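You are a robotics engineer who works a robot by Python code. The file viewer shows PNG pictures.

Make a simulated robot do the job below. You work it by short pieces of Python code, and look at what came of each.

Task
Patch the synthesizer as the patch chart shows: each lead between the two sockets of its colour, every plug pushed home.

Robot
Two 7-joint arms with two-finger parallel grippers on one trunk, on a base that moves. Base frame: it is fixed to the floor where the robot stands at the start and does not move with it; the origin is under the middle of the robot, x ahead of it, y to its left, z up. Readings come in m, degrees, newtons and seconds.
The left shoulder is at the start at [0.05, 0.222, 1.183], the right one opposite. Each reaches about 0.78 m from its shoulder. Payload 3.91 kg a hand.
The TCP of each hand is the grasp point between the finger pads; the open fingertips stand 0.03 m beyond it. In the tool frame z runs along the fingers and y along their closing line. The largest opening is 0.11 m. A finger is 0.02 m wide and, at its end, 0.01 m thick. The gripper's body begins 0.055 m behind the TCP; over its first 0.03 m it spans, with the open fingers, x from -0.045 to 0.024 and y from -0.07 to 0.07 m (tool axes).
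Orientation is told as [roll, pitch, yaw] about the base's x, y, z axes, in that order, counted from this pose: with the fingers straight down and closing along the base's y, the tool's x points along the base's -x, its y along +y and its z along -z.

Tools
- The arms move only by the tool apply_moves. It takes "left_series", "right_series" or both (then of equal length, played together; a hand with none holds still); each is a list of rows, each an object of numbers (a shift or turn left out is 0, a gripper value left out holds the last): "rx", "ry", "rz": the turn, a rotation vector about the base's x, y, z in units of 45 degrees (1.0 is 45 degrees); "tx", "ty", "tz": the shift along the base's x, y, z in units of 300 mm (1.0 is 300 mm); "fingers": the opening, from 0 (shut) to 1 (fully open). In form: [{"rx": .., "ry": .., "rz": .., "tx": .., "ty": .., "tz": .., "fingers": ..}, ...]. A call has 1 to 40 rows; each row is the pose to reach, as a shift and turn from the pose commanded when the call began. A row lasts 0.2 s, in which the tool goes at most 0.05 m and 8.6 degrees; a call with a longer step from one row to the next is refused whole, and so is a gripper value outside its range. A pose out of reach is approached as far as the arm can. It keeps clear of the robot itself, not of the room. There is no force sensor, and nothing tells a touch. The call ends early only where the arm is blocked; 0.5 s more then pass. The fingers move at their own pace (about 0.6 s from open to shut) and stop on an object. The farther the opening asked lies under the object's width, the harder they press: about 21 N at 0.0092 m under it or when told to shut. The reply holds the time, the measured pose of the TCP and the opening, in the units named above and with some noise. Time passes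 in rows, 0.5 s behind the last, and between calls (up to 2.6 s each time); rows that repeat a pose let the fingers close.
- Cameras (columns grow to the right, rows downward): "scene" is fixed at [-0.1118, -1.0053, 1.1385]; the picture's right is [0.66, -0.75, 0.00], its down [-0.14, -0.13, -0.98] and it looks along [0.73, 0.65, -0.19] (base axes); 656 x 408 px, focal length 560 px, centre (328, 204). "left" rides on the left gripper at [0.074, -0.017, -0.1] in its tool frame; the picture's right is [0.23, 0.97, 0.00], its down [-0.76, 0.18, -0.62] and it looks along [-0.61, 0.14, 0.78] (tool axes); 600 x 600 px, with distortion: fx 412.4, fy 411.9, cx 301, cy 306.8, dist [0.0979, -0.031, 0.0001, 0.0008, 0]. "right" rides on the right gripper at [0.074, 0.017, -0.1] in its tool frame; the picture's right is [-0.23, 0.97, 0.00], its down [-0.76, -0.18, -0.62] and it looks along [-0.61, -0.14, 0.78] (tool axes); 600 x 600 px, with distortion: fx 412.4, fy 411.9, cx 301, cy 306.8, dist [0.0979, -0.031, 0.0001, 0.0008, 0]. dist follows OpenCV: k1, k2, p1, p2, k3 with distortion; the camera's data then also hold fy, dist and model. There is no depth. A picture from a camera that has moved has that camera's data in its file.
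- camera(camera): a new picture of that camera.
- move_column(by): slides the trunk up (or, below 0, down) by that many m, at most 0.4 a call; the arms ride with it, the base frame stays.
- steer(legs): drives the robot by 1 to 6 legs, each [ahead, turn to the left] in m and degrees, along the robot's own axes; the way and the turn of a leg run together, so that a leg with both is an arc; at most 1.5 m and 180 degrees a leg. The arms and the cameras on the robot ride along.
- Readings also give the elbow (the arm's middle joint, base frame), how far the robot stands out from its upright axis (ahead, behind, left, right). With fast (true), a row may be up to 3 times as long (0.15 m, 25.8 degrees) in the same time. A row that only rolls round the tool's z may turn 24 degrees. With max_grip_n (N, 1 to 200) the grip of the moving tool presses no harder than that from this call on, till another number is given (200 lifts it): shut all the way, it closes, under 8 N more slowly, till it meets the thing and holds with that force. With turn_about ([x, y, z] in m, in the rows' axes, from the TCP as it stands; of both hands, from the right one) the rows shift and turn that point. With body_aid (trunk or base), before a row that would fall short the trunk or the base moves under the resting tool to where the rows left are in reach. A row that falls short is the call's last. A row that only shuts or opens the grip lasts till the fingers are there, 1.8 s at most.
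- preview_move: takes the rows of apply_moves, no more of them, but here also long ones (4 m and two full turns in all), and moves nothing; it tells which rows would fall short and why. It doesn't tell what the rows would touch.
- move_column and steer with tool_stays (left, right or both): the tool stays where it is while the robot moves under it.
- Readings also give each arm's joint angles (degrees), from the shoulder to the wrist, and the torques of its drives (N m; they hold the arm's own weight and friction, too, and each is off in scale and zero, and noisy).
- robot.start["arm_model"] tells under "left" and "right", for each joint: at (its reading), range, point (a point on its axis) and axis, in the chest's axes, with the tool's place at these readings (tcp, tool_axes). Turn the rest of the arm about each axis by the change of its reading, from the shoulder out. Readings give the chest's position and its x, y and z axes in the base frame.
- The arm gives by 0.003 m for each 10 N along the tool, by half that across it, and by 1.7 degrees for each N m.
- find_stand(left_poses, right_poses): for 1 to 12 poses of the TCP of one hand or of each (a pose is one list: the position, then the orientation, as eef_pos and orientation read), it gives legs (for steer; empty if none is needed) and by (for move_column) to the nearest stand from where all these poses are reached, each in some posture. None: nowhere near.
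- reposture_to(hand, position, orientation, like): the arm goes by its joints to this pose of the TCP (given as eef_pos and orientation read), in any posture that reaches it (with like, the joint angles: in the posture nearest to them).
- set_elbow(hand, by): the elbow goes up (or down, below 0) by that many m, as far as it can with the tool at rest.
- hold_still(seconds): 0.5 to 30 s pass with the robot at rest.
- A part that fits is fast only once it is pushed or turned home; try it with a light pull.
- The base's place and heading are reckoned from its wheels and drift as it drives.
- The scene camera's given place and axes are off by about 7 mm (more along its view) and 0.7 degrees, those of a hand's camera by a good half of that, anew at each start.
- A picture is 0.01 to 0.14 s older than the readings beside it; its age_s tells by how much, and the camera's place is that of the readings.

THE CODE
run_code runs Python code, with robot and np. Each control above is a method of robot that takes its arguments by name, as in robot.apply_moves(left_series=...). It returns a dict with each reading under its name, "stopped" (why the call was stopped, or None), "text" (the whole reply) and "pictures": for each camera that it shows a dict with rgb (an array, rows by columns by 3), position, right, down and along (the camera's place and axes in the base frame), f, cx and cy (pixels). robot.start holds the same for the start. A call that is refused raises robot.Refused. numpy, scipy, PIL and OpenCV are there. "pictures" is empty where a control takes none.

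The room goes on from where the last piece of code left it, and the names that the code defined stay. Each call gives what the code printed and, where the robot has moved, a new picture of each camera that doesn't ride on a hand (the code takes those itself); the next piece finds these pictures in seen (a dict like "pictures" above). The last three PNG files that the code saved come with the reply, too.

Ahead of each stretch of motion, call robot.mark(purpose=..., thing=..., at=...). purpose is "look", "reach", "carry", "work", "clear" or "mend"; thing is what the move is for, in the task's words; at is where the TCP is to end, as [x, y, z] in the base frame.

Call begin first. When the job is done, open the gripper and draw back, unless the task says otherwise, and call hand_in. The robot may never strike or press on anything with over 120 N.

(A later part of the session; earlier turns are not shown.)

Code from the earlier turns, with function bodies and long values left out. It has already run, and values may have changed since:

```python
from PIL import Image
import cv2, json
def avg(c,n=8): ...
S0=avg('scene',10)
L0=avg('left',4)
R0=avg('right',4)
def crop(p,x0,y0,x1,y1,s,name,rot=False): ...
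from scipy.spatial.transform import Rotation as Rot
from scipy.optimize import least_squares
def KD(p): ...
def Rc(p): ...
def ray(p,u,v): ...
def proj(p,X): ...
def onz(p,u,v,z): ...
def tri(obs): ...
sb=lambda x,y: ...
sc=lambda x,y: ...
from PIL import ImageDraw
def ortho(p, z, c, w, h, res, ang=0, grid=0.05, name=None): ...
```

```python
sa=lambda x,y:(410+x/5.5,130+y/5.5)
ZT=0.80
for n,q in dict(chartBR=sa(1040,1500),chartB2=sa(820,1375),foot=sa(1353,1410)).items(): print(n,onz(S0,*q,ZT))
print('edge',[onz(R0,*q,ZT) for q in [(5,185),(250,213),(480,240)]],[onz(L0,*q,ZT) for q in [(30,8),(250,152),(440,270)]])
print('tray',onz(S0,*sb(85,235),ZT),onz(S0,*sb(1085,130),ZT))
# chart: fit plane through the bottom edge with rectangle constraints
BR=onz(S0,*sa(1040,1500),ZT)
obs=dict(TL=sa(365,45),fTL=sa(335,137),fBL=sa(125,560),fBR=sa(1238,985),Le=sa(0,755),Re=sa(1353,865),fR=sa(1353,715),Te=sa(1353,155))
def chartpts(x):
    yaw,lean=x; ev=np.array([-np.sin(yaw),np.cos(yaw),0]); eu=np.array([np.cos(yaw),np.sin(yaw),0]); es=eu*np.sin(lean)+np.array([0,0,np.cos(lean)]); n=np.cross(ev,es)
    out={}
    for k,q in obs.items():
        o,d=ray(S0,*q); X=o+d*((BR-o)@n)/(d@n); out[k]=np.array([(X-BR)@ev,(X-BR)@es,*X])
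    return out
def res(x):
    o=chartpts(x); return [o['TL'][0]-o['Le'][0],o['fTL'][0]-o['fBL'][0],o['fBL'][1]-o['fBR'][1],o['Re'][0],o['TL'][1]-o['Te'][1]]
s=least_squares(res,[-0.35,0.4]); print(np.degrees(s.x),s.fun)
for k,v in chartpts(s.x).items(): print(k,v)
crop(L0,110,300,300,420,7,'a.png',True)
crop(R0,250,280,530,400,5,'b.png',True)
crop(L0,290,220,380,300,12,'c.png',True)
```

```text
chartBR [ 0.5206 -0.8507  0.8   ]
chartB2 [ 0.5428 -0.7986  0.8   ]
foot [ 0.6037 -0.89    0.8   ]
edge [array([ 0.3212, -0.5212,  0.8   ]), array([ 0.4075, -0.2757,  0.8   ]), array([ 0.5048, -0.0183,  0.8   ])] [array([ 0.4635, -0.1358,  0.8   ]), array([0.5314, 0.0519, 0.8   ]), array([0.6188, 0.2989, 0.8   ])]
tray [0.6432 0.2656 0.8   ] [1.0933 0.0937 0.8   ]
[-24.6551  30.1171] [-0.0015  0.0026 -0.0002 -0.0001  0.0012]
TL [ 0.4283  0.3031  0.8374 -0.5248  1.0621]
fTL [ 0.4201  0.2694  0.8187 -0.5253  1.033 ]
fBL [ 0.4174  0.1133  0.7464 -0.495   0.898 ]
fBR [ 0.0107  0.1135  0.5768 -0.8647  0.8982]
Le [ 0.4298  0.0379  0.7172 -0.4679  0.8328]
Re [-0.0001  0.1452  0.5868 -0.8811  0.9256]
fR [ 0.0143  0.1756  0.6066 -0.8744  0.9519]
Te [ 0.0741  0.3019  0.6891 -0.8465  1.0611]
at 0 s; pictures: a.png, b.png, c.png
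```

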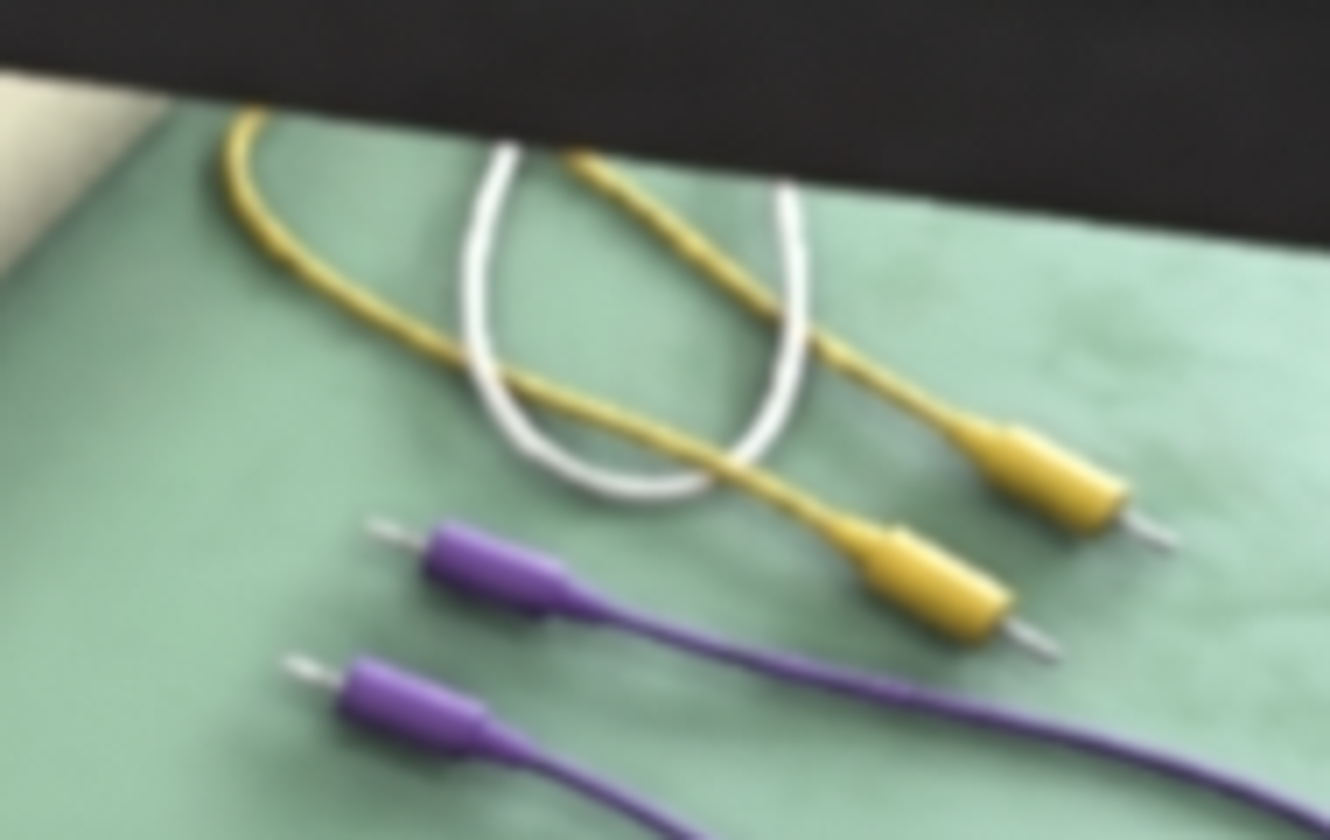

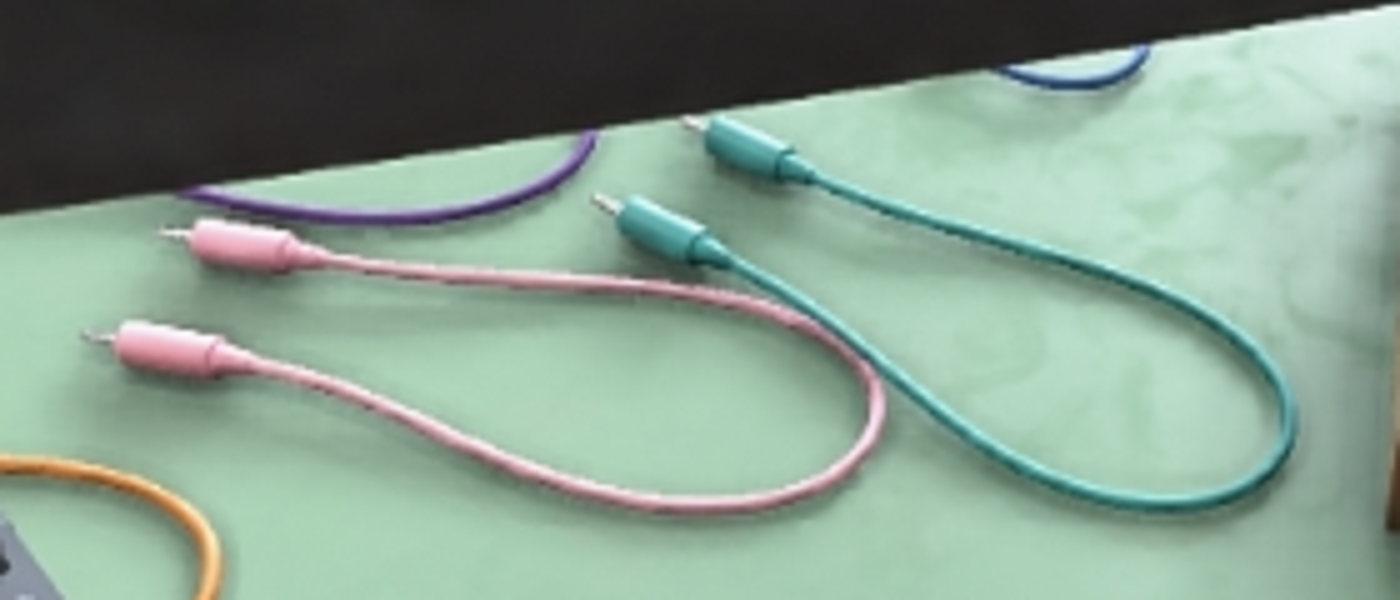

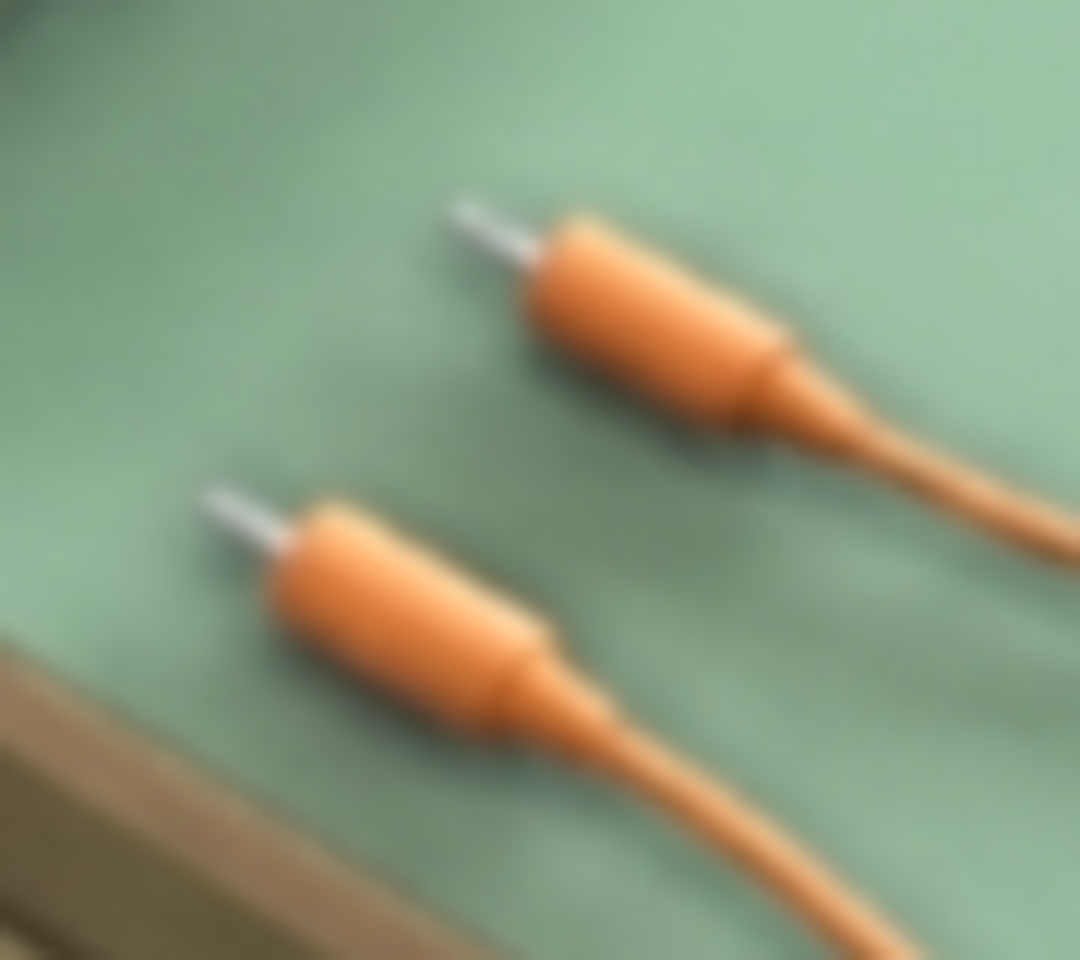

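```python
AM=robot.start['arm_model']
def fk(h,q,full=False):
    m=AM[h]; R=np.eye(3); t=np.zeros(3); pts=[];axs=[]
    for i in range(7):
        p=np.array(m['point'][i]); a=np.array(m['axis'][i]); a=a/np.linalg.norm(a)
        pts.append(R@p+t); axs.append(R@a)
        Ri=Rot.from_rotvec(a*np.radians(q[i]-m['at'][i])).as_matrix()
        t=R@(p-Ri@p)+t; R=R@Ri
    P=R@np.array(m['tcp'])+t; Rt=R@np.array(m['tool_axes']).T
    return (P,Rt,np.array(pts),np.array(axs)) if full else (P,Rt)
def ik(h,P,R,q0,iters=80,margin=4):
    rg=np.array(AM[h]['range']); lo=rg[:,0]+margin; hi=rg[:,1]-margin; q=np.clip(np.array(q0,float),lo,hi)
    for it in range(iters):
        p,r,pts,axs=fk(h,q,True)
        e=np.r_[P-p,0.2*Rot.from_matrix(R@r.T).as_rotvec()]
        if np.linalg.norm(e)<2e-4: break
        J=np.vstack([np.cross(axs,p-pts).T,0.2*axs.T])
        act=np.ones(7)
        for k in range(2):
            Jw=J*act; dq=Jw.T@np.linalg.solve(Jw@Jw.T+1e-4*np.eye(6),e)
            act[((q<=lo)&(dq<0))|((q>=hi)&(dq>0))]=0
        dq=np.degrees(dq); dq*=min(1,20/np.abs(dq).max()); q=np.clip(q+dq,lo,hi)
    return q,np.linalg.norm(e)
A0=np.radians(-20.0)
EU=np.array([np.cos(A0),np.sin(A0),0]); EV=np.array([-np.sin(A0),np.cos(A0),0]); EZ=np.array([0,0,1.])
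def W(u,v,z): return u*EU+v*EV+z*EZ
def UV(X): X=np.array(X); return np.array([X@EU,X@EV,X[2]])
def hd(deg): a=np.radians(deg); return np.array([np.cos(a),np.sin(a),0])
def Rtool(az,tilt,camtop=False):
    # fingers point along heading az, tilt deg off straight down
    f=hd(az); t=np.radians(tilt); z=f*np.sin(t)-EZ*np.cos(t); x=-f*np.cos(t)-EZ*np.sin(t)
    if camtop: x=-x
    return np.stack([x,np.cross(z,x),z],1)
plugs0=dict(orange=((0.648,0.163),70),pink=((0.647,0),62),purple=((0.742,0.073),80),teal=((0.665,-0.13),35),yellow=((0.795,-0.02),-122),white=((1.01,0.03),0),blue=((0.835,-0.135),35),red=((0.93,-0.13),45),black=((0.85,-0.36),-52))
rng=np.random.default_rng(0)
def best(h,P,R,base,head,zc,n=6):
    Rb=Rot.from_euler('z',head,degrees=True).as_matrix(); Pc=Rb.T@(P-np.array([base[0],base[1],zc])); Rr=Rb.T@R
    rg=np.array(AM[h]['range']); out=None
    for k in range(n):
        q0=np.array([60,30,-60,80,-60,40,0.])+rng.normal(size=7)*np.array([30,20,30,20,60,40,100])
        q,e=ik(h,Pc,Rr,q0,50)
        m=min((q-rg[:,0]).min(),(rg[:,1]-q).min())
        sc_=e*1000 if e>1e-3 else -m
        if out is None or sc_<out[0]: out=(sc_,q)
    return out
for (bu,bv,hh) in [(0.13,-0.03,-50),(0.10,0,-55)]:
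    b=W(bu,bv,0); print('stand',b,hh)
    for zc in [1.10]:
        for n,(xy,az) in plugs0.items():
            R=Rtool(az,45,True); P=np.array([*xy,0.807])-0.02*R[:,2]
            s_,q=best('left',P,R,b,hh,zc); print(n,round(s_),q.round())
        for h,row,cols in [('left',0.622,[0,3,7,11]),('right',0.669,[2,6,12])]:
            for c in cols:
                R=Rtool(-20,45); P=W(row,-0.144-0.0312*c,0.88)-0.02*R[:,2]
                s_,q=best(h,P,R,b,hh,zc); print(h,c,round(s_),q.round())
```

```text
stand [ 0.1119 -0.0727  0.    ] -50
orange -19 [  60.  101.  -97.  122. -130.   96.  151.]
pink -6 [  17.  -17.   34.  117.  -69.  -97. -126.]
purple -15 [  50.   -8.   70.   91.  -88.  -77. -120.]
teal -6 [  74.   56.  -99.  111.   46. -109.  -38.]
yellow -18 [  58.   65.  -71.   22.  -47.   97. -121.]
white -37 [  65.   67.  -83.   39. -111.   32.   39.]
blue -15 [  96.   47. -132.   73. -118.   76.  124.]
red 5 [  76.   23. -139.    6.   97.  -67.  -91.]
black -51 [  74.   44.  -91.   53. -103.   29.   15.]
left 0 -26 [ 105.   24. -121.  115. -127.   88.  -52.]
left 3 -24 [  95.   11. -110.   95. -127.   91.  -61.]
left 7 -11 [  78.  -12.  -86.   54. -148.   93.  -84.]
left 11 94 [  87.  -19. -107.   41. -125.   72.  -80.]
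right 2 -29 [  83.    6.  -95.   83. -135.   56. -118.]
right 6 -42 [ 69.  19. -72.  81.  45. -58.  34.]
right 12 -48 [ 71.  25. -64.  55.  70. -49.  -6.]
stand [ 0.094  -0.0342  0.    ] -55
orange -9 [   3.    4.   49.  120.  -45. -106. -124.]
pink -9 [ 21. -14.  36. 112. 111.  98.  57.]
purple -8 [  57.   78.  -78.   87. -122.  107.  145.]
teal -15 [  91.   54. -120.  105.   56. -100.  -33.]
yellow 2 [  62.   61.  -79.    8.  -41.  101. -125.]
white -28 [  49.   62.  -42.   30. -129.   38.   29.]
blue -15 [  95.   48. -132.   66. -115.   75.  121.]
red 21 [  71.   38.  -76.   26. -145.   76.   97.]
black -41 [ 76.  42. -96.  43. -91.  27.   7.]
left 0 -26 [ 104.   27. -121.  110. -126.   86.  -55.]
left 3 -26 [  95.   14. -110.   89. -126.   89.  -64.]
left 7 -11 [  84.  -12.  -96.   43. -135.   85.  -84.]
left 11 84 [  79.  -19.  -86.   27. -147.   71.  -91.]
right 2 -19 [  91.   -4. -107.   66.   61.  -42.   55.]
right 6 -31 [ 77.   8. -81.  61.  59. -47.  23.]
right 12 9 [  80.   -2.  -42.    7. -112.   46.  140.]
at 0 s; pictures: none, as the robot has not moved
```

```python
R00=np.diag([-1.,1,-1])
def rpy2R(o): return Rot.from_euler('xyz',o,degrees=True).as_matrix()@R00
def R2rpy(R): return Rot.from_matrix(R@R00).as_euler('xyz',degrees=True)
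def pose(P,R): return [float(x) for x in (*P,*R2rpy(R))]
# finger outline, back-projected on the pad planes
def tool_cam(h):
    s=1 if h=='right' else -1
    p=dict(R0 if h=='right' else L0); st=robot.start
    return p
st=robot.start
for h,p in (('right',R0),('left',L0)):
    Rt=rpy2R(st[h+'_orientation']); T=np.array(st[h+'_eef_pos'])
    print(h,'cam in tool',Rt.T@(p['position']-T)); print(Rt.T@Rc(p))
def padview(p,T,Rt,y,name):
    res=0.0001; xs=np.arange(-0.03,0.03,res); zs=np.arange(-0.04,0.045,res)
    xx,zz=np.meshgrid(xs,zs); X=T+xx[...,None]*Rt[:,0]+y*Rt[:,1]+zz[...,None]*Rt[:,2]
    m=np.concatenate([proj(p,c) for c in np.array_split(X.reshape(-1,3),10)]).reshape(*xx.shape,2).astype(np.float32)
    o=cv2.remap(p['rgb'],m[...,0],m[...,1],cv2.INTER_CUBIC); o=np.clip(o*1.4,0,255).astype(np.uint8)
    im=Image.fromarray(o); d=ImageDraw.Draw(im)
    for x in (-0.01,0,0.01): d.line([(x+0.03)/res,0,(x+0.03)/res,850],fill=(255,0,0))
    for z in (0,0.01,0.02,0.03): d.line([0,(z+0.04)/res,600,(z+0.04)/res],fill=(255,0,0))
    return np.array(im)
ims=[]
for h,p in (('right',R0),('left',L0)):
    Rt=rpy2R(st[h+'_orientation']); T=np.array(st[h+'_eef_pos'])
    ims+= [padview(p,T,Rt,y,None) for y in (-0.055,0.055)]
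Image.fromarray(np.hstack(ims)).resize((1800,638)).save('a.png')
def plen(p,pts,z): 
    X=np.array([onz(p,*q,z) for q in pts]); return np.linalg.norm(np.diff(X,axis=0),axis=1).sum()
rb=lambda x,y:(530-x/5,400-y/5)
print('pink',plen(R0,[rb(*q) for q in [(255,362),(340,388),(430,432),(520,472),(610,498),(700,508),(790,495),(850,460),(878,405),(860,358),(810,322),(740,300),(650,285),(540,277),(430,270),(328,259)]],0.81))
print('teal',plen(R0,[rb(*q) for q in [(725,258),(790,298),(860,352),(930,410),(1000,460),(1080,492),(1160,503),(1240,490),(1285,450),(1288,405),(1255,355),(1190,308),(1100,270),(1000,240),(900,210),(815,173)]],0.81))
for u in (0.9,1.0,1.1,1.2):
    try: print(u,robot.find_stand(left_poses=[pose(W(u,0.1,0.83),Rtool(-20,0))])['text'])
    except Exception as e: print(u,e)
```

```text
right cam in tool [ 0.0743  0.0179 -0.0999]
[[-0.2261 -0.7616 -0.6073]
 [ 0.9741 -0.1759 -0.1421]
 [ 0.0014 -0.6237  0.7816]]
left cam in tool [ 0.0742 -0.0167 -0.1002]
[[ 0.2303 -0.7606 -0.607 ]
 [ 0.9731  0.1812  0.1422]
 [ 0.0018 -0.6234  0.7819]]
pink 0.381832787683722
teal 0.3850946176124872
0.9 legs: [[0.0, 18.4], [0.2372, 0.0], [0.0, -108.4]]
by: -0.1
1.0 legs: None
by: None
1.1 legs: None
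by: None
1.2 legs: None
by: None
at 0 s; pictures: scene, a.png
```

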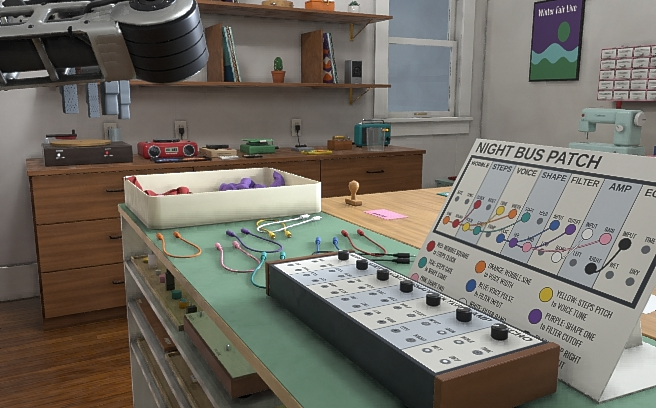

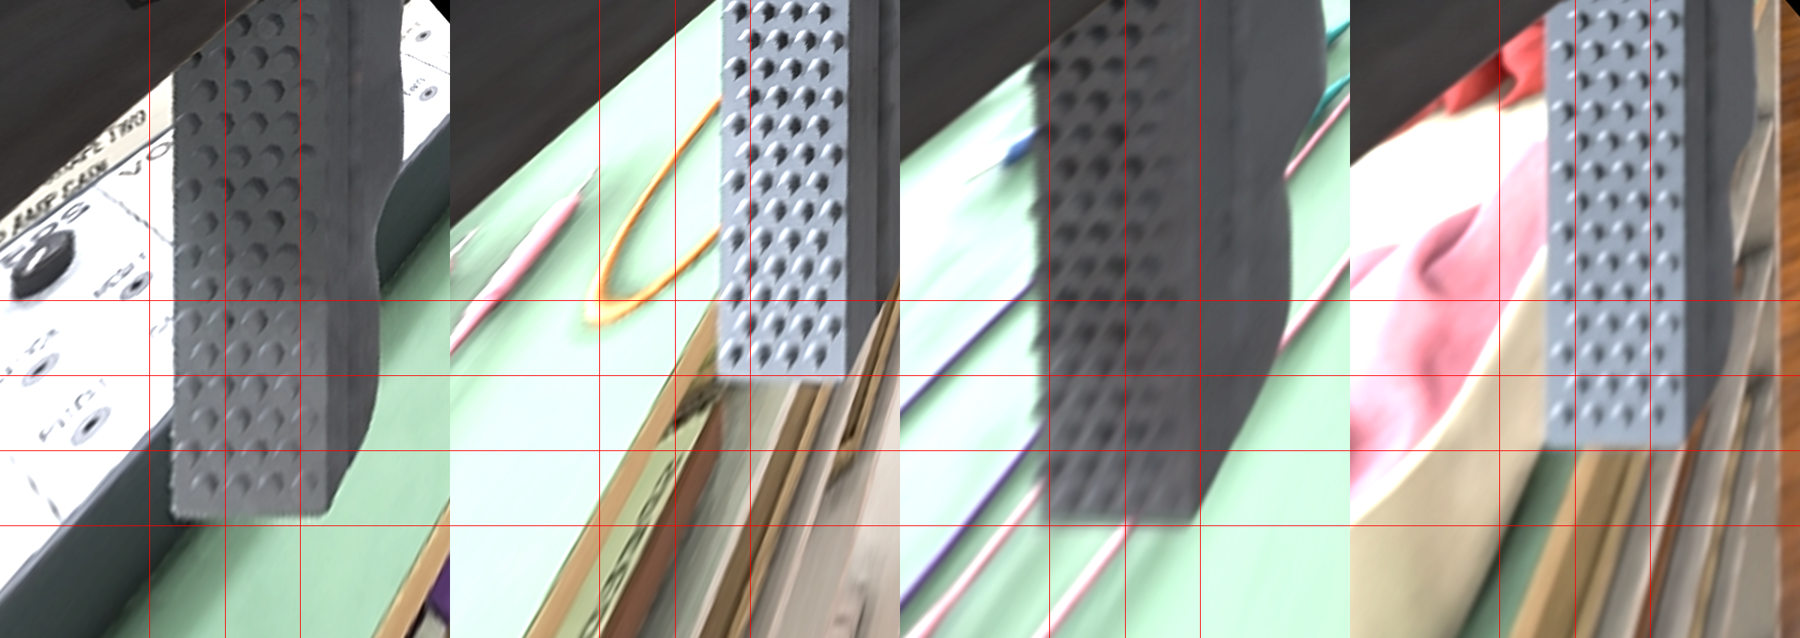

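```python
def tile(items,name,s=10,r=30,gain=1.0,cols=None):
    ims=[]
    for p,u,v in items:
        u=int(round(u));v=int(round(v))
        a=np.array(Image.fromarray(p['rgb']).crop((u-r,v-r,u+r,v+r))).astype(float)
        a=(255*(a/255)**(1/gain)).astype(np.uint8)
        im=Image.fromarray(cv2.resize(a,None,fx=s,fy=s,interpolation=cv2.INTER_CUBIC)); d=ImageDraw.Draw(im)
        for k in range((u-r)//10*10+10,u+r,10): d.line([(k-u+r+.5)*s,0,(k-u+r+.5)*s,10],fill=(255,0,0)); d.text(((k-u+r+.5)*s+2,10),str(k),fill=(255,0,0))
        for k in range((v-r)//10*10+10,v+r,10): d.line([0,(k-v+r+.5)*s,10,(k-v+r+.5)*s],fill=(255,0,0)); d.text((12,(k-v+r+.5)*s-5),str(k),fill=(255,0,0))
        ims.append(np.array(im))
    cols=cols or len(ims)
    while len(ims)%cols: ims.append(ims[0]*0)
    Image.fromarray(np.vstack([np.hstack(ims[i:i+cols]) for i in range(0,len(ims),cols)])).save(name)
tile([(R0,148,272),(R0,490,200),(L0,130,215),(L0,465,280)],'a.png',s=8,r=50,gain=1.5,cols=2)
def standof(r):
    x=y=0;h=0
    for a,t in r['legs']:
        x+=a*np.cos(np.radians(h+t/2));y+=a*np.sin(np.radians(h+t/2));h+=t
    return UV([x,y,0])[:2],h+20,r['by']
for u in (0.78,0.82,0.86,0.9,0.94):
  for tl in (0,30):
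    r=robot.find_stand(left_poses=[pose(W(u,0.2,0.83),Rtool(-20,tl))],right_poses=[pose(W(u-0.08,-0.3,0.9),Rtool(-20,tl))])
    print(u,tl,None if r['legs'] is None else standof(r))
```

```text
0.78 0 (array([ 0.1666, -0.0193]), -10.0, -0.1)
0.78 30 (array([ 0.1666, -0.0193]), -10.0, 0.0)
0.82 0 None
0.82 30 (array([ 0.1666, -0.0193]), -10.0, -0.1)
0.86 0 None
0.86 30 (array([ 0.1666, -0.0193]), -10.0, -0.1)
0.9 0 None
0.9 30 (array([ 0.1666, -0.0193]), -10.0, -0.2)
0.94 0 None
0.94 30 None
at 0 s; pictures: scene, a.png
```

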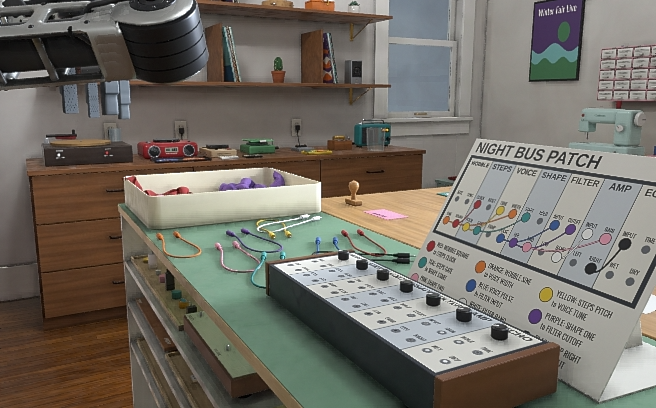

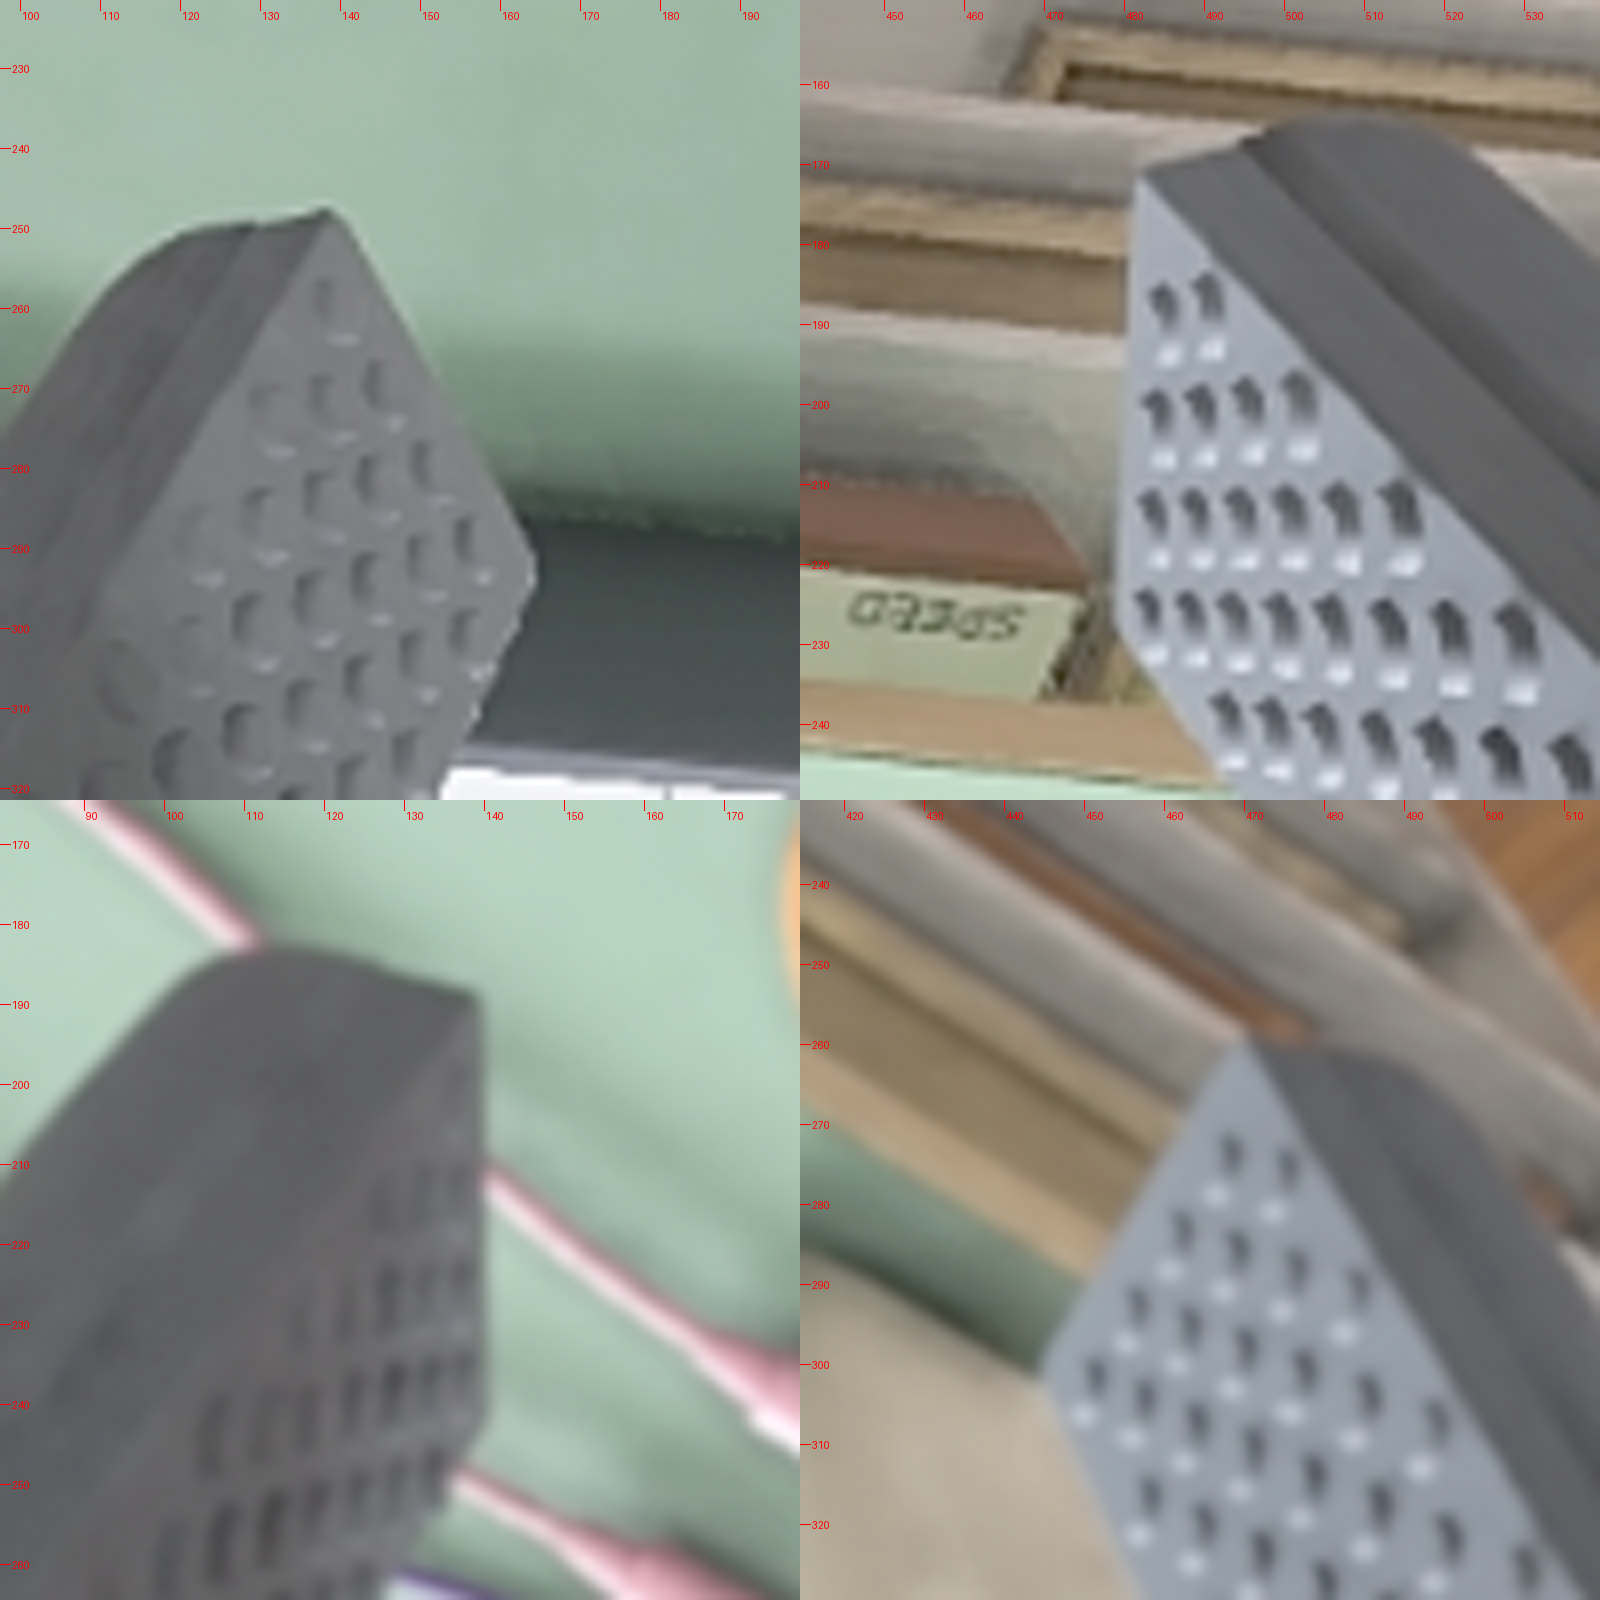

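```python
KH,DH=KD(R0)
def orth(M): u,s,vt=np.linalg.svd(M); return u@vt
NOM={}
for h,p in (('right',R0),('left',L0)):
    s=1 if h=='right' else -1
    al=np.array([-0.6066,-0.1418*s,0.7823]); ri=np.array([-0.2277*s,0.9737,0.0]); dn=np.cross(al,ri)
    NOM[h]=(np.array([0.074,0.017*s,-0.1]),orth(np.stack([ri,dn,al],1)))
def pj(Y):
    Y=np.atleast_2d(Y); x=Y[:,0]/Y[:,2];y=Y[:,1]/Y[:,2];r2=x*x+y*y;f=1+DH[0]*r2+DH[1]*r2*r2
    xd=x*f+2*DH[2]*x*y+DH[3]*(r2+2*x*x); yd=y*f+DH[2]*(r2+2*y*y)+2*DH[3]*x*y
    return np.stack([KH[0,0]*xd+KH[0,2]-0.5,KH[1,1]*yd+KH[1,2]-0.5],1)
def mount(h,d): return NOM[h][0]+d[:3],Rot.from_rotvec(d[3:6]).as_matrix()@NOM[h][1]
PADC={'right':[(-1,1,138.6,247.3),(-1,-1,165.0,293.3),(1,1,481.8,171.0),(1,-1,478.8,228.3)],'left':[(-1,1,139.6,188.7),(-1,-1,140.2,243.0),(1,1,470.0,258.0),(1,-1,444.0,301.3)]}
def padres(h,d,g):
    c,R=mount(h,d); r=[]
    for sy,sx,u,v in PADC[h]:
        X=np.array([sx*g[0]+g[3],sy*g[1],g[2]]); r+=list((pj((X-c)@R)[0]-[u,v])/0.4)
    return r
def f(x):
    g=x[12:]
    return np.r_[padres('right',x[:6],g),padres('left',x[6:12],g),x[[0,1,2,6,7,8]]/0.003,x[[3,4,5,9,10,11]]/0.006,(g-[0.01,0.055,0.03,0])/[0.001,0.001,0.001,0.0005]]
s=least_squares(f,np.r_[np.zeros(12),0.01,0.055,0.03,0]); print(s.x[:6],s.x[6:12],s.x[12:]); print(s.fun[:16]*0.4)
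MD={'right':s.x[:6].copy(),'left':s.x[6:12].copy()}; PG=s.x[12:].copy()
cab=dict(orange=((0.615,0.05),80),pink=((0.59,-0.10),50),purple=((0.755,-0.05),80),teal=((0.61,-0.245),45),yellow=((0.835,0.09),60),white=((0.89,0.012),0),blue=((0.75,-0.205),35),red=((0.84,-0.22),50),black=((0.79,-0.26),-60))
import time
for (bu,bv,hh) in [(0.16,-0.03,-35),(0.16,-0.03,-48)]:
    b=W(bu,bv,0); print('stand',b,hh); zc=1.12
    for n,(xy,az) in cab.items():
        o=[]
        for tl in (0,25):
            R=Rtool(az,tl); P=np.array([*xy,0.803])-0.028*R[:,2]
            s_,q=best('left',P,R,b,hh,zc,3); o.append((round(s_),q.round().tolist()))
        print(n,o)
    for h,row,cols in [('right',0.622,[0,11]),('right',0.669,[2,12])]:
        for c in cols:
            R=Rtool(-10,45); P=W(row,-0.144-0.0312*c,0.88)-0.02*R[:,2]
            s_,q=best(h,P,R,b,hh,zc,3); print(h,c,round(s_),q.round())
    for az,tl in [(-60,45),(-90,45),(-90,70)]:
        R=Rtool(az,tl); P=W(0.63,-0.40,1.08)-0.028*R[:,2]; s_,q=best('left',P,R,b,hh,zc,3); print('hold',az,tl,round(s_),q.round())
```

```text
[-0.0042 -0.0029  0.0035 -0.0038 -0.0028  0.0042] [-0.     -0.0027  0.0023 -0.0017 -0.0007  0.0015] [0.01   0.057  0.0294 0.0001]
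[ 0.3315  0.2973 -0.3402 -0.3862 -0.121  -0.3286  0.0975  0.4251 -0.2307 -0.1747  0.2926  0.0772 -0.3237 -0.0157  0.2948  0.1333]
stand [ 0.1401 -0.0829  0.    ] -35
orange [(-23, [20.0, 88.0, -40.0, 121.0, -102.0, 74.0, -31.0]), (-14, [64.0, 71.0, -85.0, 119.0, -114.0, 101.0, -16.0])]
pink [(-11, [110.0, 51.0, -136.0, 116.0, -91.0, 58.0, -35.0]), (-21, [88.0, 42.0, -111.0, 115.0, -110.0, 94.0, -19.0])]
purple [(-9, [107.0, 51.0, -138.0, 80.0, -71.0, 59.0, -46.0]), (-18, [77.0, 45.0, -92.0, 73.0, -110.0, 97.0, -35.0])]
teal [(-41, [87.0, 31.0, -104.0, 89.0, -92.0, 74.0, -42.0]), (-16, [79.0, 18.0, -98.0, 83.0, -112.0, 99.0, -33.0])]
yellow [(-36, [72.0, 64.0, -82.0, 56.0, -92.0, 79.0, -93.0]), (-29, [66.0, 62.0, -77.0, 71.0, -122.0, 86.0, -72.0])]
white [(57, [81.0, 35.0, -143.0, 6.0, -24.0, 76.0, 168.0]), (-42, [73.0, 61.0, -87.0, 68.0, -113.0, 58.0, -130.0])]
blue [(-36, [81.0, 32.0, -94.0, 59.0, -92.0, 79.0, -83.0]), (-32, [85.0, 26.0, -105.0, 69.0, -111.0, 83.0, -62.0])]
red [(22, [79.0, 19.0, -82.0, 26.0, -99.0, 79.0, -88.0]), (17, [78.0, -2.0, -141.0, 6.0, -64.0, 77.0, -88.0])]
black [(11, [81.0, 5.0, -95.0, 10.0, 94.0, -79.0, -20.0]), (-53, [66.0, 35.0, -70.0, 65.0, 69.0, -62.0, 2.0])]
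right 0 -27 [ 28.   8. -43. 115.   9. -88.  25.]
right 11 -5 [ 115.   61. -142.   96.   97.  -15.    4.]
right 2 -38 [ 47.  25. -55. 106.  28. -73.  36.]
right 12 -10 [  99.   58. -122.   79.  -67.   23.  162.]
hold -60 45 5 [107. -19. -90.  55.  71. -65.  55.]
hold -90 45 -10 [ 95. -13. -72.  54.  75. -63.  13.]
hold -90 70 -24 [  94.    1.  -88.   78. -129.   31. -134.]
stand [ 0.1401 -0.0829  0.    ] -48
orange [(-16, [-0.0, 121.0, -49.0, 128.0, 91.0, -34.0, 151.0]), (-16, [16.0, 93.0, -45.0, 128.0, -112.0, 90.0, -11.0])]
pink [(-17, [90.0, 81.0, -113.0, 127.0, 76.0, -72.0, 146.0]), (-10, [107.0, 54.0, -137.0, 126.0, -107.0, 82.0, -9.0])]
purple [(-42, [80.0, 81.0, -98.0, 92.0, -92.0, 73.0, -41.0]), (-13, [45.0, -8.0, 50.0, 88.0, -65.0, -102.0, 68.0])]
teal [(-23, [58.0, 51.0, -67.0, 103.0, -110.0, 92.0, -39.0]), (-4, [64.0, 37.0, -78.0, 98.0, 57.0, -111.0, 150.0])]
yellow [(-26, [99.0, 86.0, -121.0, 67.0, -81.0, 70.0, -93.0]), (-36, [60.0, 84.0, -80.0, 83.0, -115.0, 79.0, -67.0])]
white [(-26, [70.0, 25.0, 79.0, 43.0, -64.0, -89.0, -18.0]), (-35, [89.0, 83.0, -112.0, 80.0, -108.0, 51.0, -124.0])]
blue [(-37, [79.0, 56.0, -92.0, 77.0, -94.0, 78.0, -75.0]), (-29, [83.0, 49.0, -103.0, 85.0, -115.0, 86.0, -55.0])]
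red [(-30, [72.0, 38.0, -69.0, 37.0, -106.0, 85.0, -85.0]), (-26, [74.0, 33.0, -82.0, 44.0, -122.0, 89.0, -69.0])]
black [(-5, [55.0, 27.0, -23.0, 52.0, -145.0, 101.0, 167.0]), (-4, [70.0, 60.0, -84.0, 81.0, -103.0, 53.0, -168.0])]
right 0 -24 [  91.    9. -109.  103. -140.   54. -101.]
right 11 -10 [  43.   29.  -27.   82. -124.   68.  162.]
right 2 -39 [ 77.  16. -92.  93.  43. -53.  52.]
right 12 -9 [ 102.   29. -138.   62.  -19.   21.  130.]
hold -60 45 -21 [ 102.   -2.  -83.   71. -120.   78. -117.]
hold -90 45 -20 [ 101.    9.  -84.   73. -101.   59. -152.]
hold -90 70 -40 [ 81.  17. -72.  93.  40. -47.  43.]
at 0 s; pictures: none, as the robot has not moved
```

```python
out=set()
for (ul,vl,ur,vr) in [(0.86,0.0,0.62,-0.5),(0.88,0.1,0.6,-0.5),(0.86,0.1,0.55,-0.6),(0.84,-0.1,0.62,-0.6),(0.9,0.0,0.5,-0.5),(0.9,0.2,0.5,-0.4),(0.86,0.25,0.62,-0.3),(0.82,0.1,0.66,-0.4),(0.92,0.1,0.45,-0.4),(0.88,-0.2,0.6,-0.7)]:
    r=robot.find_stand(left_poses=[pose(W(ul,vl,0.83),Rtool(0,0))],right_poses=[pose(W(ur,vr,0.9),Rtool(-20,45))])
    print((ul,vl,ur,vr),None if r['legs'] is None else standof(r))
```

```text
(0.86, 0.0, 0.62, -0.5) (array([ 0.1729, -0.2563]), -40.0, 0.0)
(0.88, 0.1, 0.6, -0.5) (array([ 0.1666, -0.0193]), -40.0, -0.1)
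(0.86, 0.1, 0.55, -0.6) (array([ 0.1473, -0.1859]), -39.99999999999999, -0.1)
(0.84, -0.1, 0.62, -0.6) (array([ 0.1729, -0.2563]), -40.0, -0.1)
(0.9, 0.0, 0.5, -0.5) (array([ 0.1473, -0.1859]), -70.0, -0.1)
(0.9, 0.2, 0.5, -0.4) (array([0.1859, 0.1473]), -40.00000000000001, -0.1)
(0.86, 0.25, 0.62, -0.3) (array([0.1859, 0.1473]), -40.00000000000001, -0.1)
(0.82, 0.1, 0.66, -0.4) (array([ 0.1666, -0.0193]), -40.0, -0.1)
(0.92, 0.1, 0.45, -0.4) (array([0.1859, 0.1473]), -70.0, -0.1)
(0.88, -0.2, 0.6, -0.7) (array([ 0.1729, -0.2563]), -40.0, -0.1)
at 0 s; pictures: scene
```

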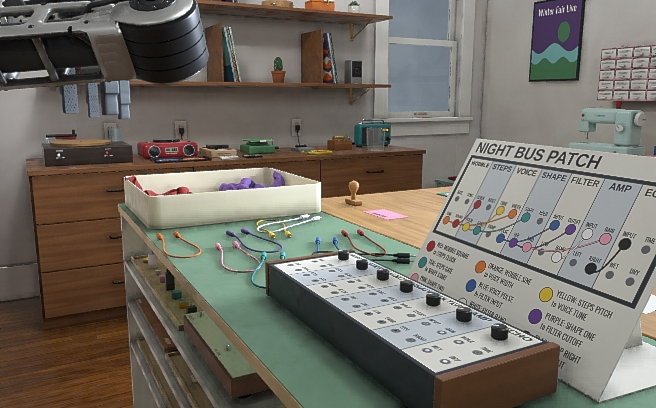

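```python
robot.mark(purpose='reach',thing='the leads and the synthesizer',at=[0.515,-0.377,1.055])
r=robot.steer(legs=[[0.06,-36],[0.115,-12]]); print(r['text'])
if not r['stopped']:
    r=robot.move_column(by=-0.07); print(r['text'])
r=robot.camera(camera='right'); print(r.keys())
```

```text
time_s: 3.2
left_eef_pos: [0.5078, -0.3793, 1.1238]
left_orientation: [0.0, 0.0, -48.4]
left_width: 0.1101
left_joint angles: [112.2, 25.3, -96.0, 87.9, -70.1, 94.4, -117.7]
left_joint torques: [12.67, -0.71, 5.45, -1.74, 0.05, 0.11, 0.04]
left_elbow: [0.5939, -0.104, 1.2896]
right_eef_pos: [0.1892, -0.4321, 1.1422]
right_orientation: [0.0, 0.0, -48.3]
right_width: 0.1102
right_joint angles: [92.6, 51.0, -56.6, 130.6, -63.9, 114.9, -94.0]
right_joint torques: [7.98, -1.44, 3.22, -1.82, -0.09, 0.1, -0.01]
right_elbow: [-0.0255, -0.5749, 1.2051]
trunk travel left (down, up): [-0.425, 0.057]
robot x, y, heading: [0.1423, -0.0942, -48.6]
stands out: [0.504, 0.293, 0.395, 0.512]
chest position: [0.1391, -0.0957, 1.184]
chest axes: [[0.6639, -0.7478, -0.0004], [0.7478, 0.6639, 0.0002], [0.0001, -0.0004, 1.0]]
time_s: 4.7
left_eef_pos: [0.5087, -0.3802, 1.0557]
left_orientation: [0.0, 0.0, -48.4]
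left_width: 0.1101
left_joint angles: [112.1, 25.4, -96.1, 88.1, -70.3, 94.2, -117.6]
left_joint torques: [12.04, -0.59, 5.01, -1.2, -0.05, 0.02, 0.07]
left_elbow: [0.5946, -0.1058, 1.2169]
right_eef_pos: [0.1895, -0.4327, 1.073]
right_orientation: [0.0, 0.0, -48.3]
right_width: 0.1102
right_joint angles: [92.2, 51.0, -56.4, 130.8, -64.2, 114.9, -94.0]
right_joint torques: [7.3, -0.35, 2.96, -1.32, -0.22, 0.0, -0.07]
right_elbow: [-0.0266, -0.5765, 1.133]
trunk travel left (down, up): [-0.355, 0.127]
robot x, y, heading: [0.1427, -0.0946, -48.6]
stands out: [0.503, 0.293, 0.395, 0.512]
chest position: [0.139, -0.0941, 1.1151]
chest axes: [[0.6636, -0.7481, 0.0001], [0.7481, 0.6636, 0.0], [-0.0001, 0.0001, 1.0]]
dict_keys(['stopped', 'text', 'taken', 'pictures'])
at 5 s; pictures: scene
```

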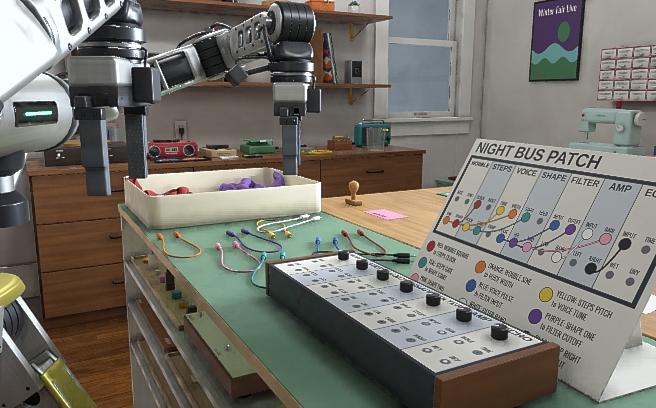

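```python
LAST=robot.start
print(r['text'],r['taken'])
for i in range(5):
    p=robot.camera(camera='right')['pictures']['right']; print(p['position'],p['along'],p['age_s'])
def snap(c,n=3):
    p=avg(c,n); p['h']=c
    if c!='scene':
        Rt=Rc(p)@NOM[c][1].T; p['Rt']=Rt; p['T']=p['position']-Rt@NOM[c][0]
    return p
def show(p,name,s=2):
    im=Image.fromarray(p['rgb']); im=im.resize((int(im.width*s),int(im.height*s)),Image.BICUBIC); im.save(name)
L1=snap('left',6);R1=snap('right',6);S1=snap('scene',6)
for p in (L0,R0):
    c='left' if p is L0 else 'right'; p['h']=c; Rt=Rc(p)@NOM[c][1].T; p['Rt']=Rt; p['T']=p['position']-Rt@NOM[c][0]
S0['h']='scene'
for p in (L0,R0,L1,R1): print(p['T'],R2rpy(p['Rt']))
show(L1,'a.png');show(R1,'b.png');crop(S1,0,0,400,408,3,'c.png')
```

```text
taken 
[ 0.1544 -0.3653  1.1734] [ 0.2968 -0.5481 -0.7819] 0.043
[ 0.1544 -0.3653  1.1734] [ 0.2968 -0.5481 -0.7819] 0.043
[ 0.1544 -0.3653  1.1734] [ 0.2968 -0.5481 -0.7819] 0.043
[ 0.1544 -0.3653  1.1734] [ 0.2968 -0.5481 -0.7819] 0.043
[ 0.1544 -0.3653  1.1734] [ 0.2968 -0.5481 -0.7819] 0.043
[0.4578 0.0869 1.1254] [0.0078 0.0411 0.0546]
[ 0.2864 -0.1869  1.1425] [ 0.0062 -0.0387  0.0915]
[ 0.5078 -0.3797  1.0559] [ -0.0107  -0.0311 -48.4339]
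[ 0.1908 -0.432   1.0734] [ -0.0688  -0.0131 -48.3239]
at 5 s; pictures: a.png, b.png, c.png
```

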